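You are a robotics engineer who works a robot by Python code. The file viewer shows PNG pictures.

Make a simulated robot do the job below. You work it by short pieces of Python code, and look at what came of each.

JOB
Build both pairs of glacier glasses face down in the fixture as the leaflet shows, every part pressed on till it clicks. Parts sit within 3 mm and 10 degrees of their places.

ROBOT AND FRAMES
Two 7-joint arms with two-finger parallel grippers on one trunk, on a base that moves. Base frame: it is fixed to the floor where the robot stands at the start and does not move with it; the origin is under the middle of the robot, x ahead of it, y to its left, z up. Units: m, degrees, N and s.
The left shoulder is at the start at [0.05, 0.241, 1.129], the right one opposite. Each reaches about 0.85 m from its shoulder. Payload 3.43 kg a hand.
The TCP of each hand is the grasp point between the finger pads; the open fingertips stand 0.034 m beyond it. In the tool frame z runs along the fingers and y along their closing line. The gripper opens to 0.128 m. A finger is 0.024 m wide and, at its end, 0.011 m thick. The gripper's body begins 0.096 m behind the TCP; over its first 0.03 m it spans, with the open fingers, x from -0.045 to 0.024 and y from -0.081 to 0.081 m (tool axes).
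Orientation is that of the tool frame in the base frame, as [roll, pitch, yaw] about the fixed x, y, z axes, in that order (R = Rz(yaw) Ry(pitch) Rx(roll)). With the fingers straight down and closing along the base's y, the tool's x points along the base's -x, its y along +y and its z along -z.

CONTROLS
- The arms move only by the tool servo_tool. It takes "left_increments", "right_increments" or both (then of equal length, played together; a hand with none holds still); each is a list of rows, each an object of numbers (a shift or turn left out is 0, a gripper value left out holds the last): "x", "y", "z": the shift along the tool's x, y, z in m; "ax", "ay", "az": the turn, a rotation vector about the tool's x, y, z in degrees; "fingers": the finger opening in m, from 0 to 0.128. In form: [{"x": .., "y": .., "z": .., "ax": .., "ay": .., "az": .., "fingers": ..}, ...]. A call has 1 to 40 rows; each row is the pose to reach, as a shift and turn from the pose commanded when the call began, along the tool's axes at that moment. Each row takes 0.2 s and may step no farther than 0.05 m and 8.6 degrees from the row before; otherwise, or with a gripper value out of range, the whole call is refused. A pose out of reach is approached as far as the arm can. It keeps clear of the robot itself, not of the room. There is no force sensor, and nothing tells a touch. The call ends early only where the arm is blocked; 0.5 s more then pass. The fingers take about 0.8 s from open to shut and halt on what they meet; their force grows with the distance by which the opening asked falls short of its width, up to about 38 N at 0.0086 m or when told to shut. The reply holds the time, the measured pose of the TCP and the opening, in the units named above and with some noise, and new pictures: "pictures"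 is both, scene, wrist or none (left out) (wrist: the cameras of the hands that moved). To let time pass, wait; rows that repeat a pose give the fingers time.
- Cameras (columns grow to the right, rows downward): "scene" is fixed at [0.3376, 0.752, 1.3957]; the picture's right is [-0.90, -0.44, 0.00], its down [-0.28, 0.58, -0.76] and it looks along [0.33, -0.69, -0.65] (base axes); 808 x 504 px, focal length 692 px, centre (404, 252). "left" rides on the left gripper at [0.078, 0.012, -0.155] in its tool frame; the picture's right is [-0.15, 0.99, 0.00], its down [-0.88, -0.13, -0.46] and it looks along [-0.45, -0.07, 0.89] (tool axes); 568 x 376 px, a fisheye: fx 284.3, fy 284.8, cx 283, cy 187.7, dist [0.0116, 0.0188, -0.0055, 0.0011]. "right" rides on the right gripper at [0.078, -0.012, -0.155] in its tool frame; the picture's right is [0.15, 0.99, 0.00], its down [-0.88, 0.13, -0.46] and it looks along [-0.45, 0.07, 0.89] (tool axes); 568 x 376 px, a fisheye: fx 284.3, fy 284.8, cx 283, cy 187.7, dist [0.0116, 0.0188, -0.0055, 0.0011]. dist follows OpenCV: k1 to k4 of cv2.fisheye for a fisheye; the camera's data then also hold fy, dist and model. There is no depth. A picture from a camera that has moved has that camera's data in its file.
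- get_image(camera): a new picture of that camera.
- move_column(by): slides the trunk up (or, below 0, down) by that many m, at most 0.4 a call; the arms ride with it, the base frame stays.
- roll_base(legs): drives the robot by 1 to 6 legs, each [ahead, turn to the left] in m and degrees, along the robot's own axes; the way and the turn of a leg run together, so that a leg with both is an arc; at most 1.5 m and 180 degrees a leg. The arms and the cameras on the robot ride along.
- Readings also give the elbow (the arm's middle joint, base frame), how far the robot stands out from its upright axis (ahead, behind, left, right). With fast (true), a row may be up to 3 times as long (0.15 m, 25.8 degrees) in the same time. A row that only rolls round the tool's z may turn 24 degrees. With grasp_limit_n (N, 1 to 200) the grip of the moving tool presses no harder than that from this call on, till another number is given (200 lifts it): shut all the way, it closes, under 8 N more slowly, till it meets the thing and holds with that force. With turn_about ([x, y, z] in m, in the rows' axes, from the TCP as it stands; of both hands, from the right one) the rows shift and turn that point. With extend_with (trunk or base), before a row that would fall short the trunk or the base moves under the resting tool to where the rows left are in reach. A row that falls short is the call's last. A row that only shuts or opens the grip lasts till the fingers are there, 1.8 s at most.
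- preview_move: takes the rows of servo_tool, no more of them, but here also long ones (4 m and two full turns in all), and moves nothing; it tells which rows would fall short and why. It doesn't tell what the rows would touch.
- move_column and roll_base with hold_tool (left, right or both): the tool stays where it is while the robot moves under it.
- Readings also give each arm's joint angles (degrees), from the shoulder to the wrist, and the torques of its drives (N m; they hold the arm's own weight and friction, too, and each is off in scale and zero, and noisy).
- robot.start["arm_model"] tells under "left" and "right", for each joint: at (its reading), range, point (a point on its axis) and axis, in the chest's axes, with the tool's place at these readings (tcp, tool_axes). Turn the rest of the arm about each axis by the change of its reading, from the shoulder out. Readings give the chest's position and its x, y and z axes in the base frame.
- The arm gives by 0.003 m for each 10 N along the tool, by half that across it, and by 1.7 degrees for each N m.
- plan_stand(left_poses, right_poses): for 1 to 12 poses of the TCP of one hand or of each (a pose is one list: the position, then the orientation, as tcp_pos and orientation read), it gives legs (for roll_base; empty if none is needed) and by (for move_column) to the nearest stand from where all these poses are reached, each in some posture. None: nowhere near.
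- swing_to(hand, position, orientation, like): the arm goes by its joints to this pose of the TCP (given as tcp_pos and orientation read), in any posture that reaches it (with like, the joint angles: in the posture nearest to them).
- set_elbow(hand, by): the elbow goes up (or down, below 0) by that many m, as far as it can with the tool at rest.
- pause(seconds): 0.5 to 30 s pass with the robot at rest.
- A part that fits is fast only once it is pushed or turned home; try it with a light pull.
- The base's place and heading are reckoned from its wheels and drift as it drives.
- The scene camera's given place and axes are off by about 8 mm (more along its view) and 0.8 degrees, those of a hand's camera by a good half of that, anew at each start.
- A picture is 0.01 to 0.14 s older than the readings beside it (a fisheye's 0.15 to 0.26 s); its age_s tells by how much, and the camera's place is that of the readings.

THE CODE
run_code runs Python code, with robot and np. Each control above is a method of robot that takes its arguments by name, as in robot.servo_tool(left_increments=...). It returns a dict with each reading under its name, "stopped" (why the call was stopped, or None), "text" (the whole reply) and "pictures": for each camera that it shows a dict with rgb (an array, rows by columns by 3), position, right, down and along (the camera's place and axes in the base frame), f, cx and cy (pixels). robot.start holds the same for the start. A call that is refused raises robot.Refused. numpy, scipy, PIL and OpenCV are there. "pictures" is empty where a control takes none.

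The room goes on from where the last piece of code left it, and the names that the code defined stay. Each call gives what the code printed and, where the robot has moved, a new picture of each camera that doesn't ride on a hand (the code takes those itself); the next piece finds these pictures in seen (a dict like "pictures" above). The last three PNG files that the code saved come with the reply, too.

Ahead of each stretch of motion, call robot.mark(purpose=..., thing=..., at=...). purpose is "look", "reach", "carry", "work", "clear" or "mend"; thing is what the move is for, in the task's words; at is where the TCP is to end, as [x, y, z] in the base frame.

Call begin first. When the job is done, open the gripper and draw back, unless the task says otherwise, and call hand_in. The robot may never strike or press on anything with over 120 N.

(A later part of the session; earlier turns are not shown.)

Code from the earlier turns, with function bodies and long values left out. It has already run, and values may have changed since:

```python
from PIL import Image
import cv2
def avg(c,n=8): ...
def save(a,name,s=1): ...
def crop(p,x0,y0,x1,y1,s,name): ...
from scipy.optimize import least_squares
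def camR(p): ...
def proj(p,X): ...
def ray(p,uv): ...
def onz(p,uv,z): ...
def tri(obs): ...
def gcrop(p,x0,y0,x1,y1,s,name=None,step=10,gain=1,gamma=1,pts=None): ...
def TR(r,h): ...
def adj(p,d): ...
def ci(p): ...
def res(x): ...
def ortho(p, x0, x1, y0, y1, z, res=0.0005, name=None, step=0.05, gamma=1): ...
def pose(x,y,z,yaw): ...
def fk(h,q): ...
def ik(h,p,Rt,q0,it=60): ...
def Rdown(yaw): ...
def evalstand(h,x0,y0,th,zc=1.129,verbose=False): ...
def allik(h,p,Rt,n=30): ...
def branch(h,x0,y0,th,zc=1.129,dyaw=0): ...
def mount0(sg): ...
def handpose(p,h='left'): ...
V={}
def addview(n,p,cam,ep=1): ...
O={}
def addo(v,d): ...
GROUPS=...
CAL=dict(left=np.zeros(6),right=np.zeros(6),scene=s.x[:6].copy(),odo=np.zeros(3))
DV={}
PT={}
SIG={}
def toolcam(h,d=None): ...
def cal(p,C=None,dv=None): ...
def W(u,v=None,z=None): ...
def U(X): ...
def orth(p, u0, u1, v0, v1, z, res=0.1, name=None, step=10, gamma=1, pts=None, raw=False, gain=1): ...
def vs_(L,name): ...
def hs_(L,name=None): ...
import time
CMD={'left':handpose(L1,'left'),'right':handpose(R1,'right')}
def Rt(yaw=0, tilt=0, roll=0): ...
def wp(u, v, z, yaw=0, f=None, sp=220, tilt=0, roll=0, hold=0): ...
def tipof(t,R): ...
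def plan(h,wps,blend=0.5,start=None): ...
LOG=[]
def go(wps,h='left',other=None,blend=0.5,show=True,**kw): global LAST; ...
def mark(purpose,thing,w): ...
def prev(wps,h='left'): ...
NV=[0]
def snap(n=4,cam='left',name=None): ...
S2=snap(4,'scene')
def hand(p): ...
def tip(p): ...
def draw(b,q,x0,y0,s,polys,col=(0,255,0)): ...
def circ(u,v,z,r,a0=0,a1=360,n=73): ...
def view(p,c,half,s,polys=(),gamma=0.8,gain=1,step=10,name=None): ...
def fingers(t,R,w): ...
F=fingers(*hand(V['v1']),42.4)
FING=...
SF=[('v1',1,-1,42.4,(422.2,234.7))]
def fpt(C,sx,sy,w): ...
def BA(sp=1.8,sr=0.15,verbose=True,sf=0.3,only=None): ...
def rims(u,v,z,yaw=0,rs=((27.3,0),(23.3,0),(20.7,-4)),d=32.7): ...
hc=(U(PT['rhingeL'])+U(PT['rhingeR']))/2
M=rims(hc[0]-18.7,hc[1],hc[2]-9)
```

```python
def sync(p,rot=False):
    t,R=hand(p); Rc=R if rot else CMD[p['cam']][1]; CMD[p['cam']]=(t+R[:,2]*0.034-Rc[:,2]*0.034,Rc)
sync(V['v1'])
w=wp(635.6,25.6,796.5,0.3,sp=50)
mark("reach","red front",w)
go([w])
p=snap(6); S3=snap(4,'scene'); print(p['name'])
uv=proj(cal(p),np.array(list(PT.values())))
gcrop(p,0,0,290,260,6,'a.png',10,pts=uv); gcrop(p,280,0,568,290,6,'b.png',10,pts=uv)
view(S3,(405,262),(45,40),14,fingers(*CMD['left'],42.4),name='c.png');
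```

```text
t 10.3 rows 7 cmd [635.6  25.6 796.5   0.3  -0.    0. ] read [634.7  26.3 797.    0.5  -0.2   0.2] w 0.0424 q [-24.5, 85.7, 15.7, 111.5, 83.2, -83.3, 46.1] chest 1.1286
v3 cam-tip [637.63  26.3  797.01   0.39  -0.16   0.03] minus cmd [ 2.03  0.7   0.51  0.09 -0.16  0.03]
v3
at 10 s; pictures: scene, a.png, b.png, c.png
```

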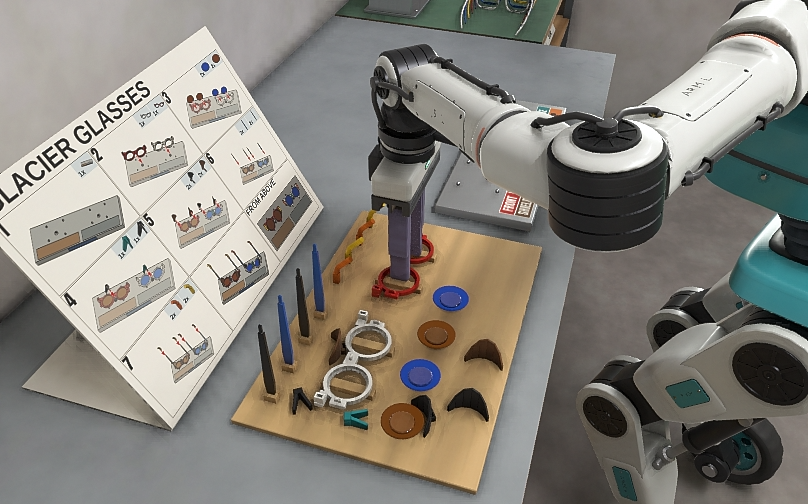

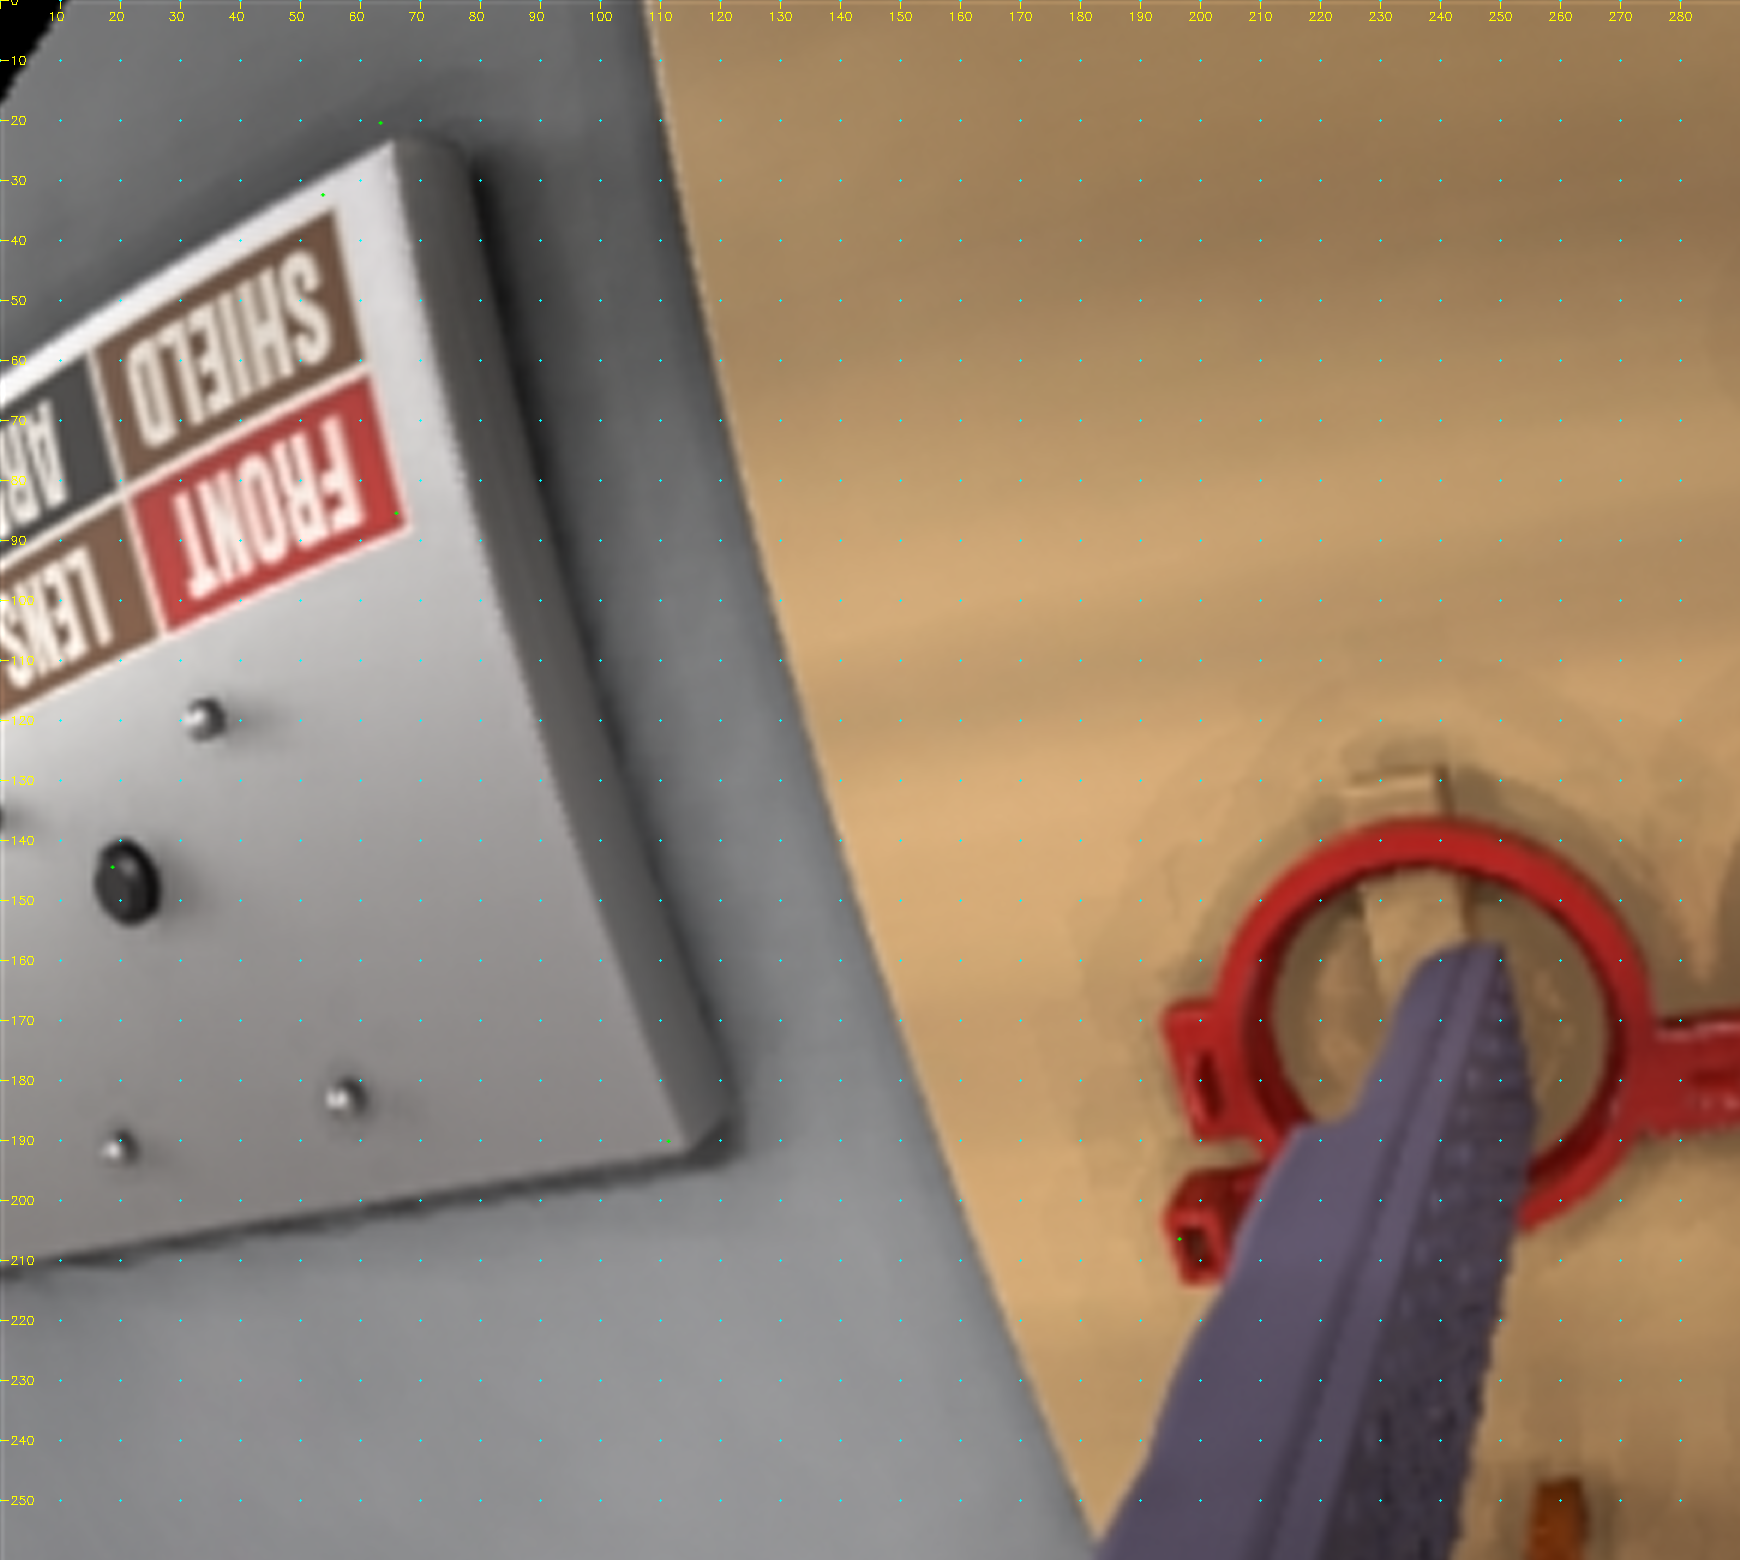

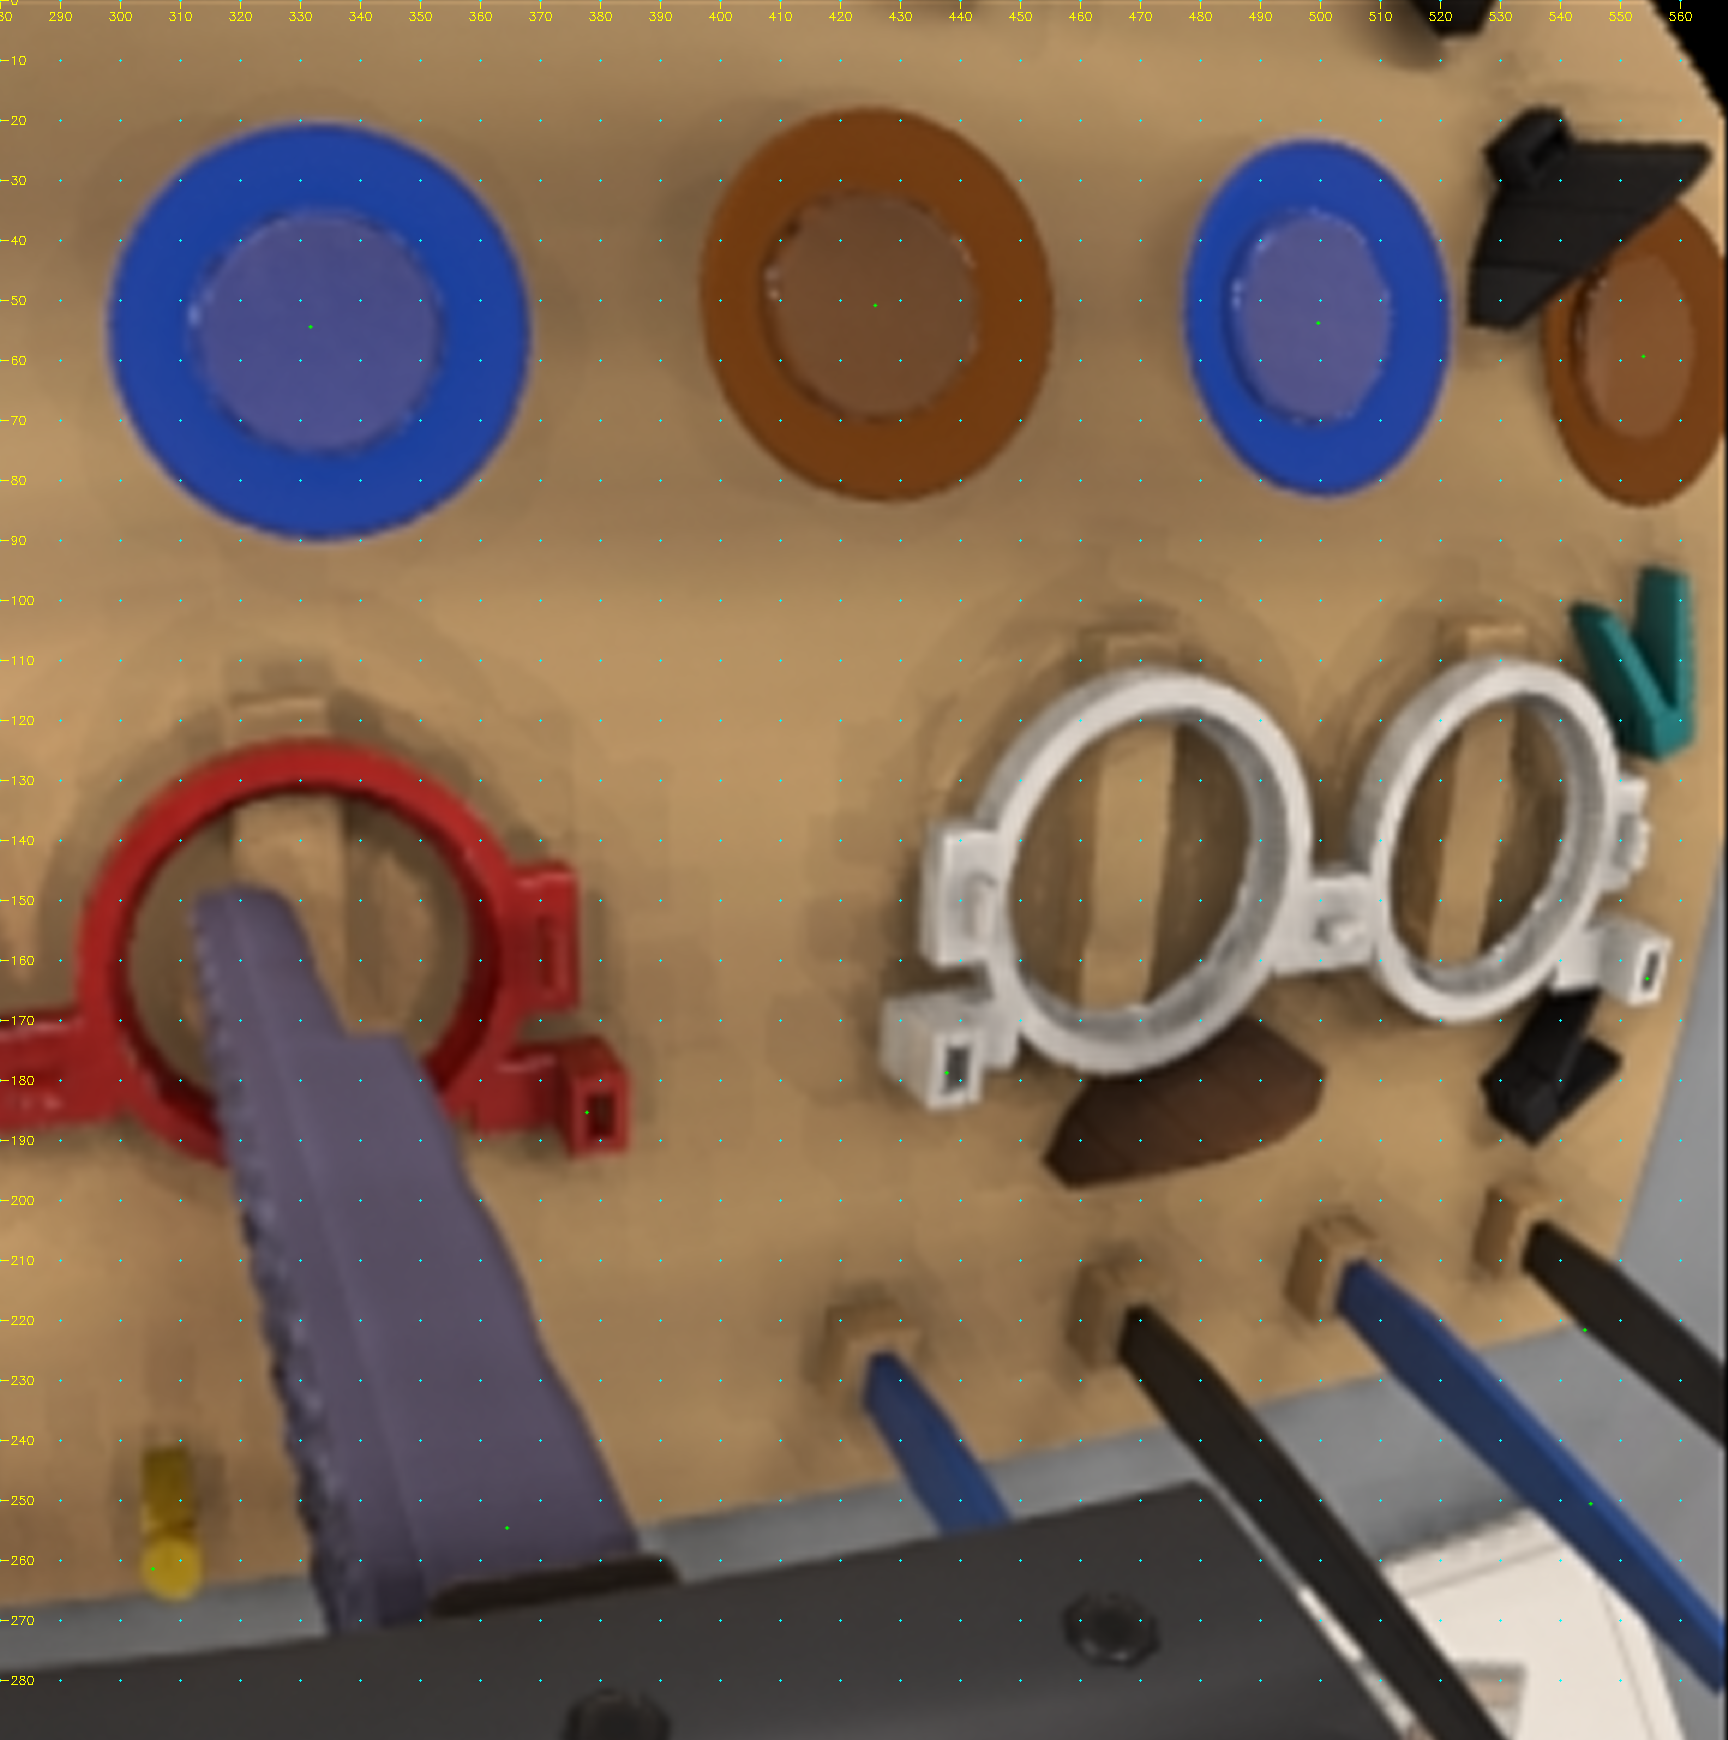

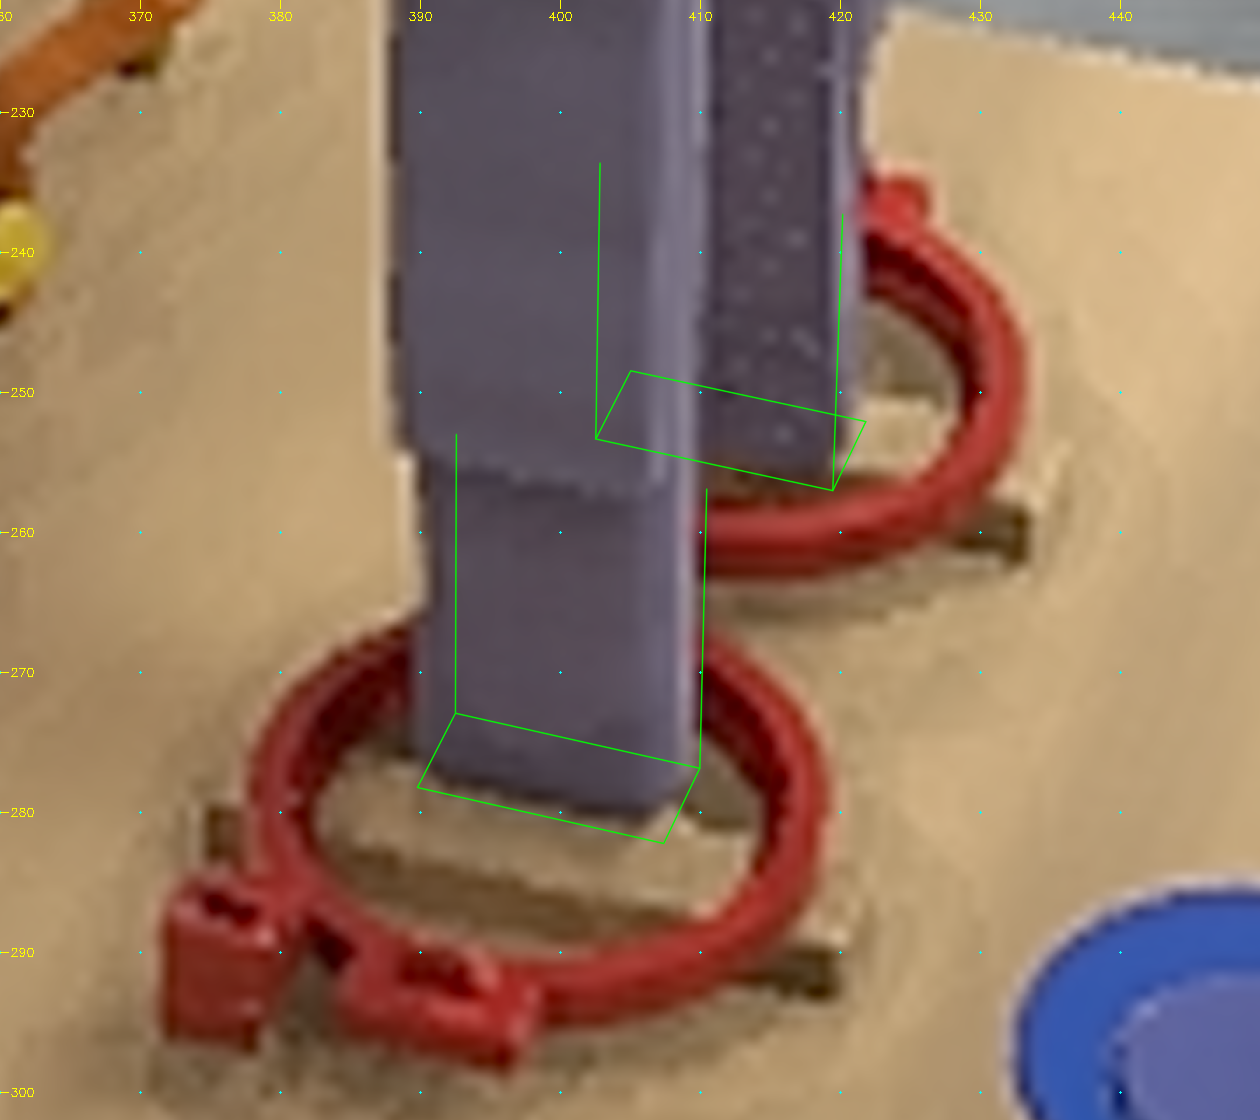

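```python
BODY=np.array([[62,324],[90,283],[170,284],[330,272],[483,247],[515,290],[512,302],[562,376],[36,376]],np.int32)
def occl(p,w=None):
    m=np.zeros(p['rgb'].shape[:2],np.uint8)
    if p['cam']=='left':
        w=p.get('w',42.4) if w is None else w; tc=toolcam('left'); cv2.fillPoly(m,[BODY],1)
        for sg in(-1,1):
            for (z0,z1,th0,th1) in[(0.034,0,0.0115,0.0135),(0.002,-0.1,0.019,0.025)]:
                P_=np.array([[sx*0.0125,sg*(w/2e3+o*(th0+(th1-th0)*a)),z0+(z1-z0)*a] for sx in(-1,1) for o in(0,1) for a in np.linspace(0,1,5)])
                cv2.fillConvexPoly(m,cv2.convexHull(proj(tc,P_).astype(np.float32)).astype(np.int32),1)
        yy,xx=np.mgrid[:376,:568]; m[np.hypot(xx-283,yy-187.7)>322]=1
        m=cv2.dilate(m,np.ones((3,3),np.uint8))
    return m
for n in('L0','L1'): V[n]['w']=127.9
def samp(p,q,X,half,res):
    a=np.arange(-round(half/res),round(half/res)+1)*res; c=U(X)
    uv=proj(q,W(c[0]+a[:,None],c[1]+a[None,:],c[2])).astype(np.float32)
    if 'occ' not in p: p['occ']=occl(p); p['f32']=p['rgb'].astype(np.float32)
    return cv2.remap(p['f32'],uv[...,0],uv[...,1],cv2.INTER_CUBIC),cv2.remap(p['occ'],uv[...,0],uv[...,1],cv2.INTER_NEAREST,borderValue=1)
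def pxmm(q,X):
    a=proj(q,X); return max(1/np.linalg.norm(proj(q,X+d)-a) for d in(W(1,0,0),W(0,1,0)))
def track(p,q,k,search=4,ref=None):
    half=HALF.get(k,5); X=PT[k]
    cand=[v for v in O[k] if v!=p['name'] and V[v]['cam']=='left'] or [v for v in O[k] if v!=p['name']]
    ref=ref or REF.get(k) or min(cand,key=lambda v:pxmm(cal(V[v]),X))
    qr=cal(V[ref]); Xr=onz(qr,O[k][ref],X[2]); res=max(0.3,half/30)
    T,mT=samp(V[ref],qr,Xr,half,res); I,mI=samp(p,q,Xr,half+search,res)
    a,b=pxmm(qr,X),pxmm(q,X); sg=0.7*np.sqrt(abs(a*a-b*b))/res
    if sg>0.4:
        if a<b: T=cv2.GaussianBlur(T,(0,0),sg)
        else: I=cv2.GaussianBlur(I,(0,0),sg)
    n=(I.shape[0]-T.shape[0])//2
    if mT.any() or mI[n:-n,n:-n].any(): return None
    C=cv2.matchTemplate(I,T,cv2.TM_CCOEFF_NORMED); i,j=np.unravel_index(C.argmax(),C.shape)
    if min(i,j)<1 or max(i,j)>=C.shape[0]-1: return None
    g=np.array([C[i+1,j]-C[i-1,j],C[i,j+1]-C[i,j-1]])/2; hxy=(C[i+1,j+1]+C[i-1,j-1]-C[i+1,j-1]-C[i-1,j+1])/4
    H=np.array([[C[i+1,j]+C[i-1,j]-2*C[i,j],hxy],[hxy,C[i,j+1]+C[i,j-1]-2*C[i,j]]]); ev=np.linalg.eigvalsh(-H)
    if ev[0]<=0 or ev[0]/ev[1]<0.04: return None
    d=(np.array([i,j])-n-np.linalg.solve(H,g))*res
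    return proj(q,Xr+W(d[0],d[1],0)),float(C[i,j])
HALF={k:25 for k in PT if k.startswith('lens')}; HALF.update(peg1=9,peg2=9,rhingeL=4,rhingeR=4,whingeL=4,whingeR=4,tip1=4,tip2=4,tip3=4,tip4=4)
REF={}; GONE=set(['arm1','arm2','arm3','arm4','leaf_bl','leaf_br','fix_nl','fix_fl','fix_fr','fix_nr'])
def pnp(p,ob,sp=2.5,sr=0.15):
    ks=list(ob); X=np.array([PT[k] for k in ks]); uv=np.array([ob[k] for k in ks])
    f=lambda d:np.r_[((proj(cal(p,None,d),X)-uv)/0.25).ravel(),d/[sp,sp,sp,sr,sr,sr]]
    s=least_squares(f,DV.get(p['name'],np.zeros(6)),loss='cauchy',f_scale=2); DV[p['name']]=s.x
    return dict(zip(ks,np.linalg.norm(proj(cal(p),X)-uv,axis=1))),s
def reg(p,verbose=True,keep=False,thr=0.8,skip=()):
    for search in(6,1.6):
        q=cal(p); ob={}
        for k in PT:
            if k in GONE or k in skip: continue
            a=proj(q,PT[k])
            if not(3<a[0]<p['rgb'].shape[1]-3 and 3<a[1]<p['rgb'].shape[0]-3): continue
            if all(v==p['name'] for v in O[k]): continue
            t=track(p,q,k,search)
            if t and t[1]>thr: ob[k]=t[0]
        if len(ob)<2: print('few landmarks',list(ob)); return
        e,s=pnp(p,ob)
    good={k:ob[k] for k in ob if e[k]<0.8}; p['ob']=good
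    if keep:
        for k,uv in good.items():
            if REF.get(k)!=p['name']: O[k][p['name']]=uv; SIG[(k,p['name'])]=0.25
    if verbose and p['cam']!='scene': print(p['name'],'reg',len(good),'/',len(ob),'rms %.2f'%np.sqrt(np.mean([e[k]**2 for k in good])),'tip',tip(p).round(2),'minus cmd',(tip(p)-p['cmd']).round(2) if 'cmd' in p else '')
    return good
def newlm(k,v,X,half=5,uv=None):
    q=cal(V[v]); PT[k]=np.asarray(X,float); O[k]={v:proj(q,X) if uv is None else np.array(uv)}; HALF[k]=half; REF[k]=v; SIG[(k,v)]=0.2
zf=U(PT['A1'])[2]
# label landmarks: a grid over the printed labels
for i,u in enumerate([505,522,540]):
    for j,v in enumerate(np.arange(-140,-480,-22.)):
        k='lab%d_%d'%(i,j); newlm(k,'v1' if v>-215 else 'L1',W(u,v,zf),7 if i==1 else 6.5); GROUPS[-1].append(k)
p=V['v3']; print(list(reg(p,keep=True)))
for n in ['v1','L1','R1','L0','R0']: print(len(reg(V[n],keep=True)))
addo('v3',dict(fix_nl=(65.3,23.3),fix_fl=(114.3,192.3),rhingeR=(199.1,208.6)))
SF.append(('v3',1,-1,42.4,(419.3,256.0)))
BA(); print(tip(V['v1']),tip(V['v3']))
print({k:U(PT[k]).round(1) for k in ['rhingeL','rhingeR','peg1','peg2','A1','tray_nr']})
```

```text
v3 reg 23 / 23 rms 0.21 tip [636.56  24.45 798.19  -0.12  -0.07   0.03] minus cmd [ 0.96 -1.15  1.69 -0.42 -0.07  0.03]
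['lens_b2', 'lens_br1', 'whingeL', 'whingeR', 'rhingeL', 'tip2', 'tip3', 'peg1', 'A1', 'D1', 'lens_b1', 'lab0_0', 'lab0_1', 'lab0_2', 'lab0_3', 'lab1_0', 'lab1_1', 'lab1_2', 'lab1_3', 'lab2_0', 'lab2_1', 'lab2_2', 'lab2_3']
v1 reg 31 / 31 rms 0.31 tip [634.39  22.31 833.83  -0.18  -0.1   -0.  ] minus cmd [-2.11 -0.69 -1.17 -0.18 -0.1  -0.  ]
31
L1 reg 29 / 29 rms 0.22 tip [ 663.91 -137.28 1040.62  -25.29    0.02    0.  ] minus cmd 
29
R1 reg 52 / 54 rms 0.24 tip [ 427.58 -464.55 1030.1   -25.4    -0.05    0.03] minus cmd 
52
L0 reg 44 / 44 rms 0.32 tip [ 477.72  261.34 1040.69   -8.05    0.07   -0.04] minus cmd 
44
R0 reg 29 / 29 rms 0.34 tip [ 348.89 -121.38 1029.27   -8.01   -0.01   -0.05] minus cmd 
29
L0 55 rms 0.27 [ 0.76 -0.32  0.64  0.01  0.07  0.  ] [('rhingeL', (-0.5, 1.3)), ('fix_nl', (-1.4, 0.4))]
R0 34 rms 0.23 [-0.82 -0.8   0.64 -0.01 -0.01  0.03] [('rhingeL', (1.0, 0.4))]
L1 73 rms 0.13 [ 2.28 -1.97  0.22 -0.01  0.   -0.13] []
R1 64 rms 0.16 [ 0.85  1.82  0.26  0.04  0.03 -0.04] []
v1 35 rms 0.10 [-2.22  0.44 -1.22  0.03  0.02  0.05] []
v3 26 rms 0.10 [-0.65 -0.19 -1.11  0.01 -0.16  0.34] []
S 36 rms 0.27 [0.] []
fingers [[0.1, 0.0], [0.2, 0.1], [0.0, -0.0], [-0.3, -0.3], [0.0, -0.0], [0.1, -0.1], [-0.3, -0.0], [-0.0, -0.3], [0.0, 0.3], [-0.5, -0.7], [-0.4, -0.6]]
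{'left': array([ 0.87, -1.49,  3.16,  0.08, -0.26, -0.84]), 'right': array([-2.77,  2.  , -0.36,  0.09,  0.03, -0.13]), 'scene': array([11.5 , -4.06,  2.9 ,  0.74,  0.33, -0.72]), 'odo': array([-5.49, -3.3 , -0.28]), 'fing': array([ 0.49, 11.48, 33.98])}
sd left [0.41 0.54 0.8  0.14 0.11 0.09]
[634.6     23.177  833.6072  -0.0396  -0.1531   0.0343] [636.7613  25.2796 797.9043   0.018   -0.1641   0.0252]
{'rhingeL': array([653.1,  92.5, 808.9]), 'rhingeR': array([655.4, -39.9, 809. ]), 'peg1': array([ 578.1, -213.9,  798.2]), 'peg2': array([ 579.7, -393.3,  798.3]), 'A1': array([ 544.6, -131.1,  797.2]), 'tray_nr': array([472.5, -85.1, 786.2])}
at 10 s; pictures: none, as the robot has not moved
```

```python
_snap=snap
FW=[42.4]
def snap(n=4,cam='left',r=True,keep=False,skip=()):
    time.sleep(0.3); p=avg(cam,n); NV[0]+=1; addview('v%d'%NV[0],p,cam)
    if cam!='scene':
        p['w']=LAST[cam+'_gripper_width']*1e3; p['cmd']=tipof(*CMD[cam]); p['raw']=tipof(*handpose(p,cam)); p['tq']=LAST[cam+'_joint torques']; p['q']=LAST[cam+'_joint angles']
        if r: reg(p,keep=keep,skip=skip)
    return p
def here(du=0,dv=0,dz=0,dyaw=0,h='left',**k):
    c=tipof(*CMD[h]); return wp(c[0]+du,c[1]+dv,c[2]+dz,c[3]+dyaw,tilt=c[4],roll=c[5],**k)
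def grip(f,n=None,h='left'):
    global LAST
    kw={} if n is None else dict(grasp_limit_n=n)
    LAST=r=robot.servo_tool(**{h+'_increments':[{'fingers':f*1e-3}]},**kw); LOG.append(r)
    print('t',r['t'],'w',r[h+'_gripper_width'],r['stopped'] or ''); return r
sync(V['v3']); hc=(U(PT['rhingeL'])+U(PT['rhingeR']))/2
w=wp(hc[0]-18.3,hc[1],796.6,0.6,sp=20); mark("reach","red front",w)
go([w],blend=0.2); grip(0,25)
GONE|={'rhingeL','rhingeR'}
p=snap(6); PG=p
view(p,(283,170),(100,50),8,name='a.png');
```

```text
t 10.8 rows 2 cmd [635.91  26.28 796.6    0.6   -0.     0.  ] read [635.   28.1 795.5   0.5  -0.1   0.2] w 0.0424 q [-24.6, 84.5, 16.4, 111.6, 82.4, -84.2, 45.9] chest 1.1286
t 12.1 w 0.0302 
v5 reg 20 / 20 rms 0.21 tip [635.6   25.67 796.48   0.42   0.09   0.08] minus cmd [-0.31 -0.6  -0.12 -0.18  0.09  0.08]
at 12 s; pictures: scene, a.png
```

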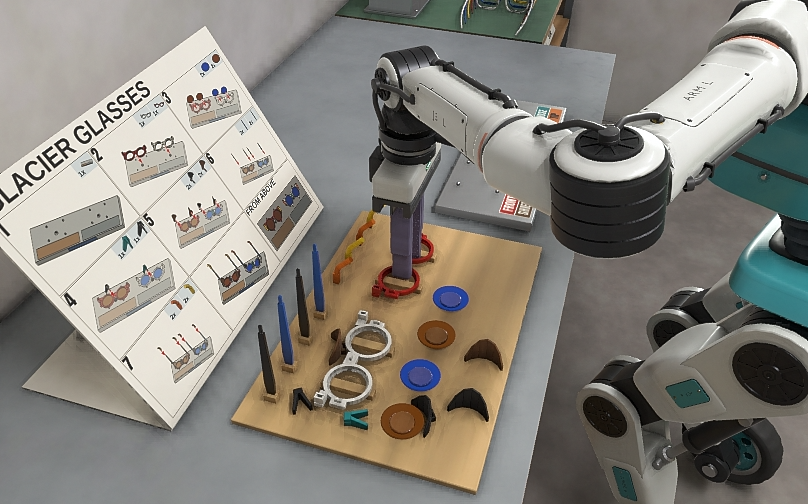

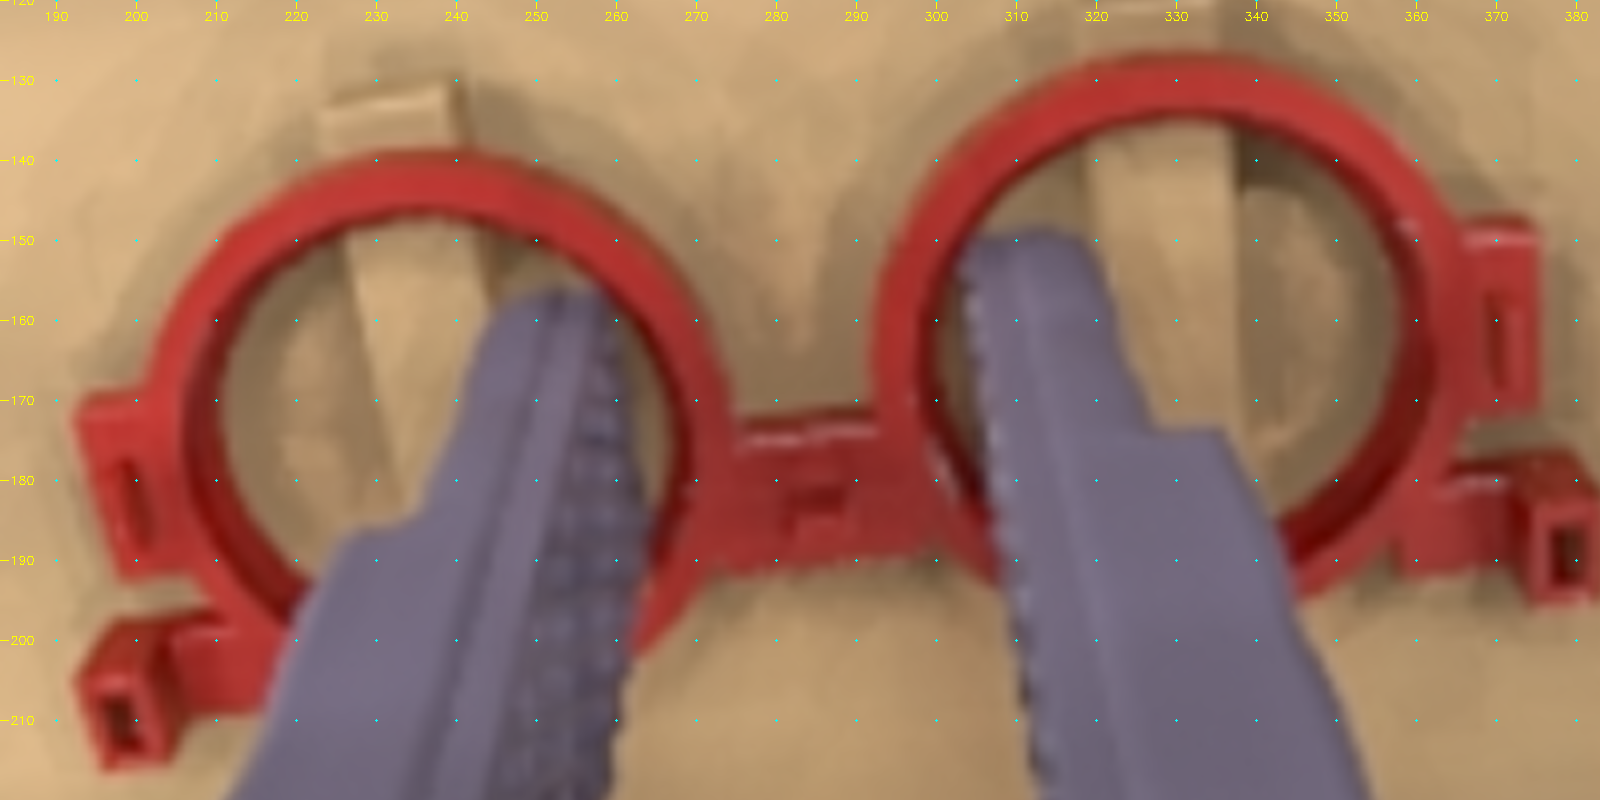

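```python
sync(PG); pk=U(PT['peg1'])
w=wp(pk[0]+11.8,pk[1]+0.2,810,0.5,sp=80); mark("carry","red front",w)
go([here(dz=28,sp=80),wp(pk[0]+11.8,pk[1]+0.2,828,0.5),w])
p=snap(6,keep=True); save(p['rgb'],'a.png',3)
view(p,(283,170),(100,55),8,name='b.png');
```

```text
t 14.5 rows 11 cmd [ 589.93 -213.68  810.      0.5    -0.      0.  ] read [ 589.8 -209.7  809.7    0.7   -0.     0.1] w 0.0302 q [-56.1, 140.1, 36.4, 115.8, 103.5, -53.2, 84.9] chest 1.1327
v6 reg 53 / 58 rms 0.33 tip [ 591.08 -212.01  812.6     0.46   -0.08    0.03] minus cmd [ 1.15  1.67  2.6  -0.04 -0.08  0.03]
at 15 s; pictures: scene, a.png, b.png
```

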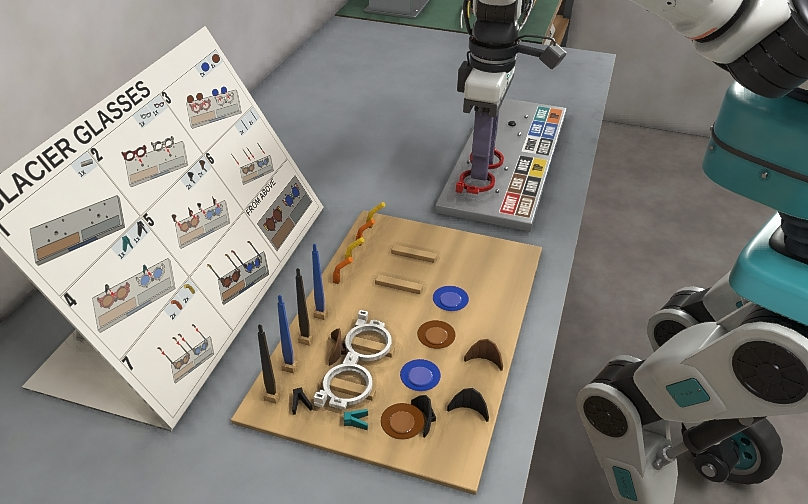

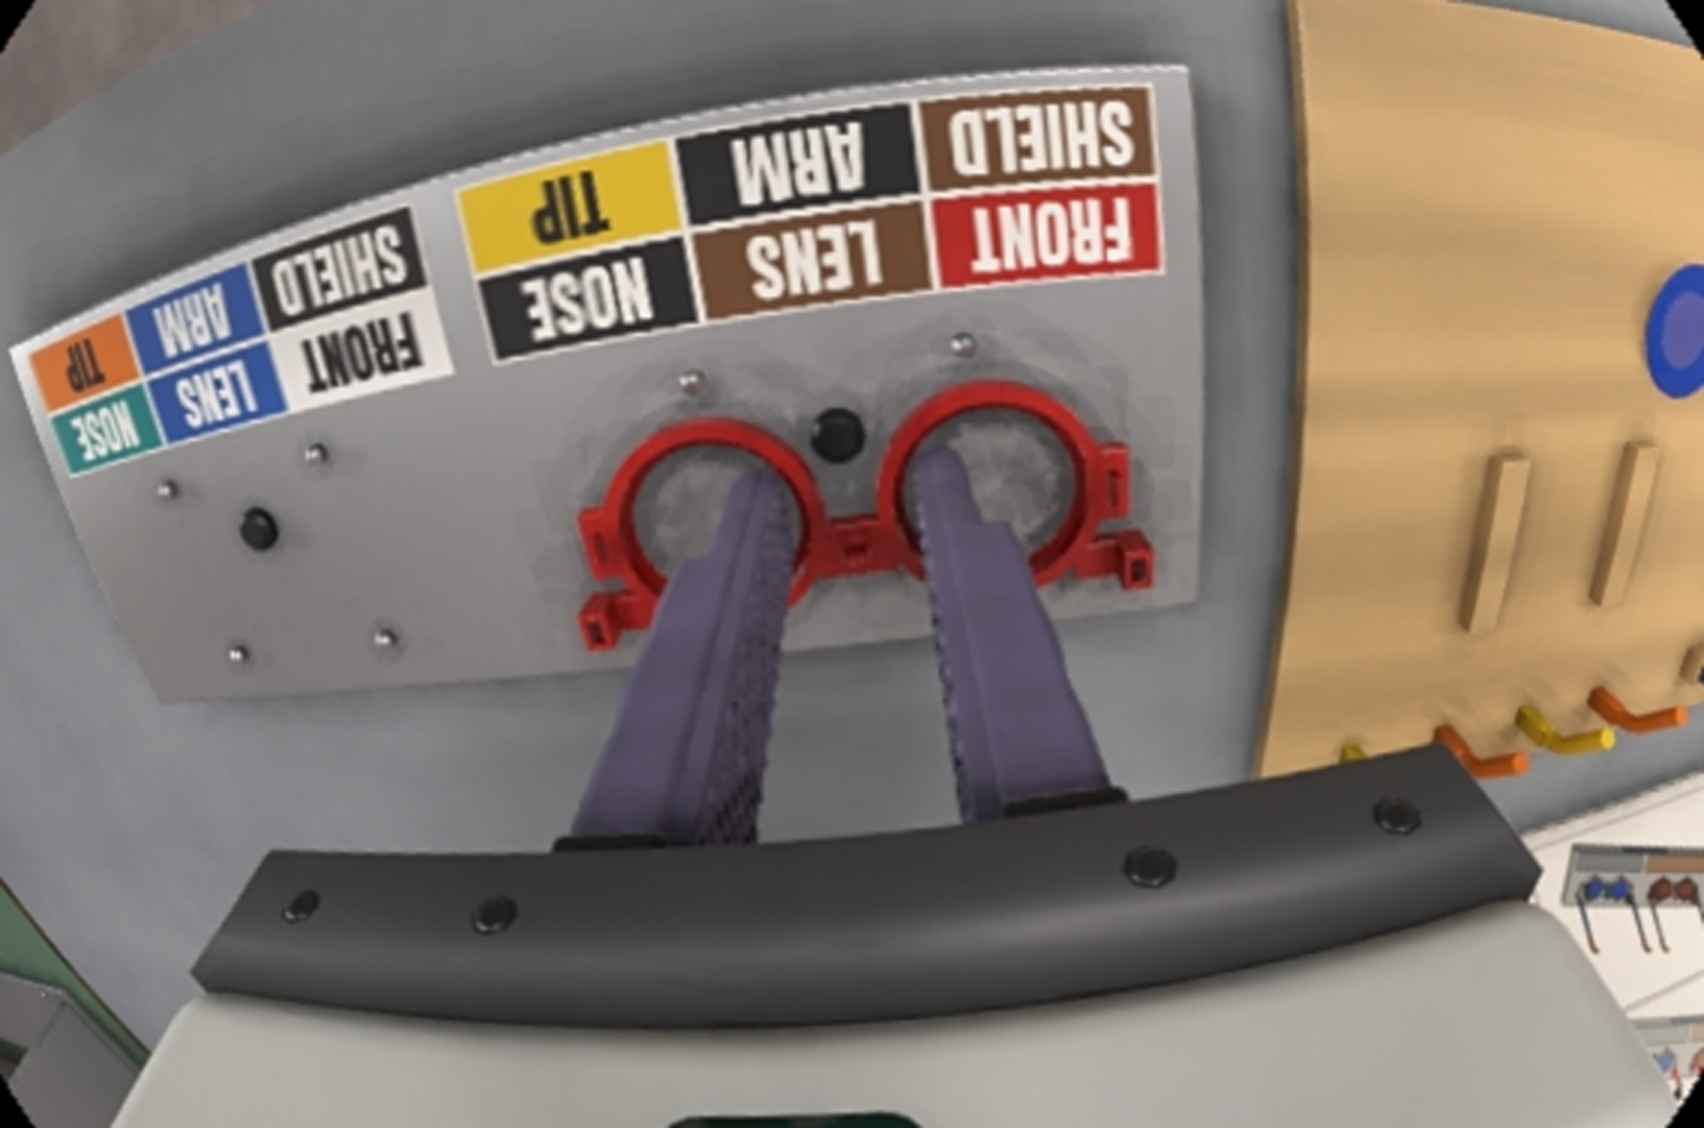

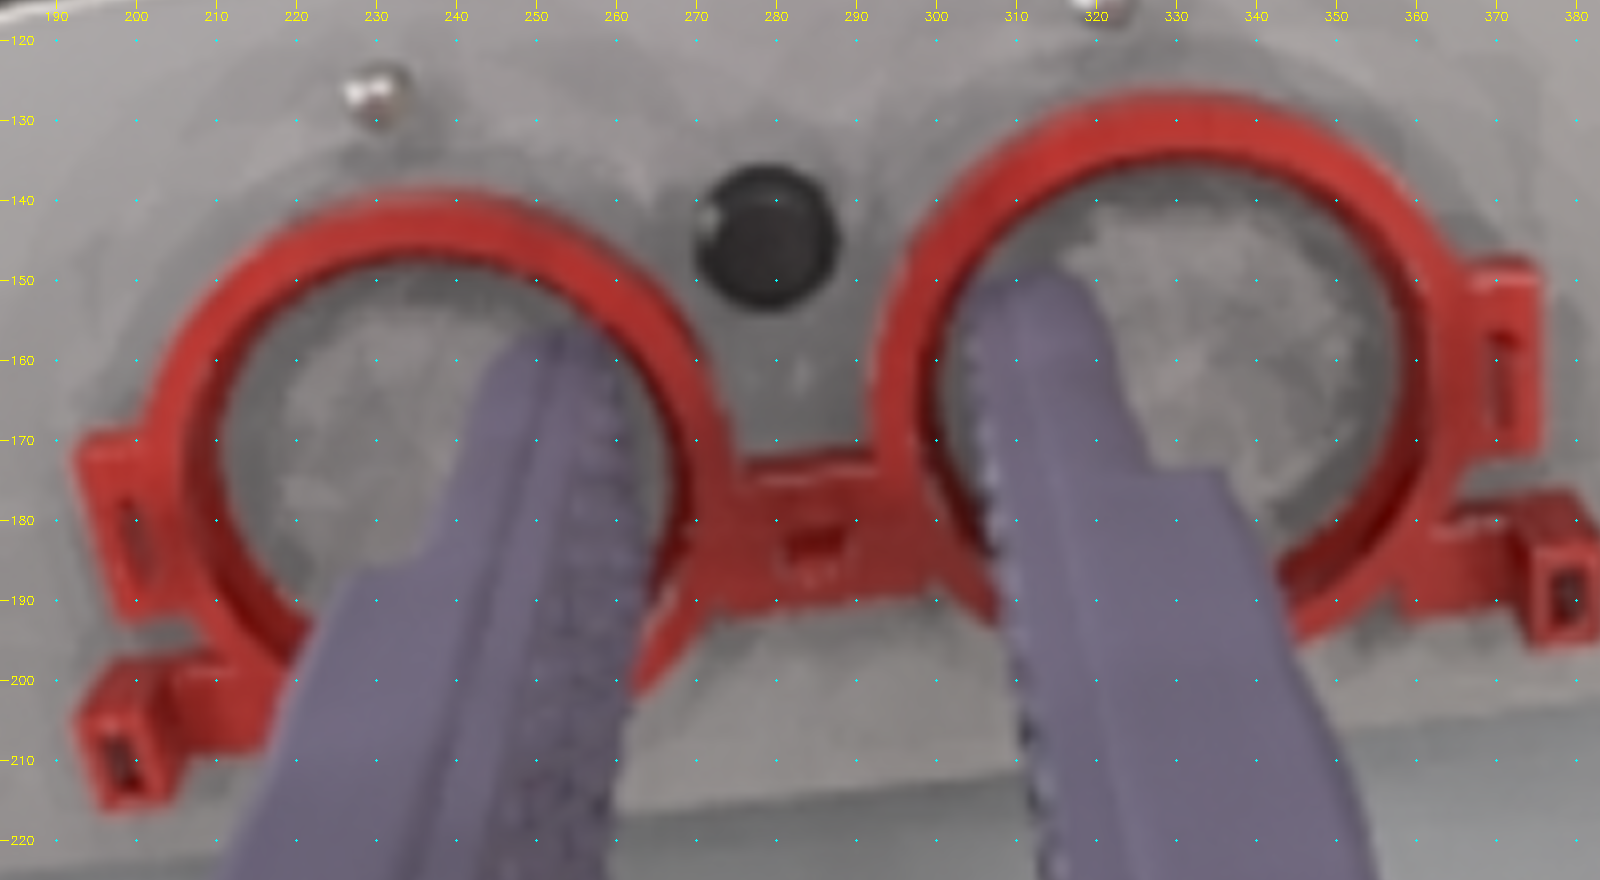

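```python
p=V['v6']
for k in list(O):
    if k.startswith('lab') and 'v6' in O[k]:
        if pxmm(cal(p),PT[k])<pxmm(cal(V[REF[k]]),PT[k]): REF[k]='v6'
t0=time.time(); BA(); print(time.time()-t0)
print({k:U(PT[k]).round(1) for k in ['peg1','peg2','A1','B1','A2','B2','tray_nr']}); print(tip(p), tip(PG))
zf=U(PT['A1'])[2]
vs_([orth(p,535,645,-300,-125,zf+1.5,0.11,step=5),orth(V['L1'],545,635,-300,-125,zf+1.5,0.11,step=5)],'a.png')
```

```text
L0 55 rms 0.28 [ 0.89 -0.33  0.85 -0.    0.05 -0.02] [('rhingeL', (-0.5, 1.3)), ('fix_nl', (-1.4, 0.4))]
R0 34 rms 0.25 [-0.91 -0.94  0.64 -0.02 -0.01  0.04] [('rhingeL', (1.0, 0.4))]
L1 75 rms 0.13 [ 2.86 -2.52  0.61 -0.02 -0.01 -0.16] []
R1 64 rms 0.18 [ 1.46  1.54  0.35  0.04  0.04 -0.05] []
v1 35 rms 0.09 [-1.53  0.02 -0.93  0.01  0.01  0.02] []
v3 26 rms 0.11 [ 0.05 -0.6  -0.83  0.   -0.16  0.3 ] []
v6 53 rms 0.10 [-2.41  1.32 -1.37  0.04  0.04  0.12] []
S 36 rms 0.27 [0.] []
fingers [[0.1, 0.0], [0.2, 0.1], [0.0, -0.0], [-0.3, -0.4], [0.1, -0.0], [0.2, -0.1], [-0.3, -0.1], [-0.0, -0.3], [-0.0, 0.4], [-0.5, -0.7], [-0.4, -0.6]]
{'left': array([ 0.66, -1.33,  3.14,  0.13, -0.2 , -0.83]), 'right': array([-2.65,  1.9 ,  0.29,  0.07,  0.06, -0.15]), 'scene': array([11.91, -3.77,  2.46,  0.71,  0.3 , -0.74]), 'odo': array([-5.75, -3.18, -0.25]), 'fing': array([ 0.5 , 11.47, 33.98])}
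sd left [0.37 0.51 0.8  0.13 0.1  0.09]
10.113139867782593
{'peg1': array([ 578.3, -213.1,  797.8]), 'peg2': array([ 579.9, -392.2,  797.8]), 'A1': array([ 544.6, -130.5,  796.8]), 'B1': array([ 545.6, -295.9,  797. ]), 'A2': array([ 546.5, -308.6,  797.1]), 'B2': array([ 547.3, -476.1,  797. ]), 'tray_nr': array([472.5, -84.5, 785.8])}
[ 591.1641 -211.2254  811.984     0.5078   -0.0538    0.0715] [635.6013  25.6736 796.4802   0.4213   0.0906   0.0763]
at 15 s; pictures: a.png
```

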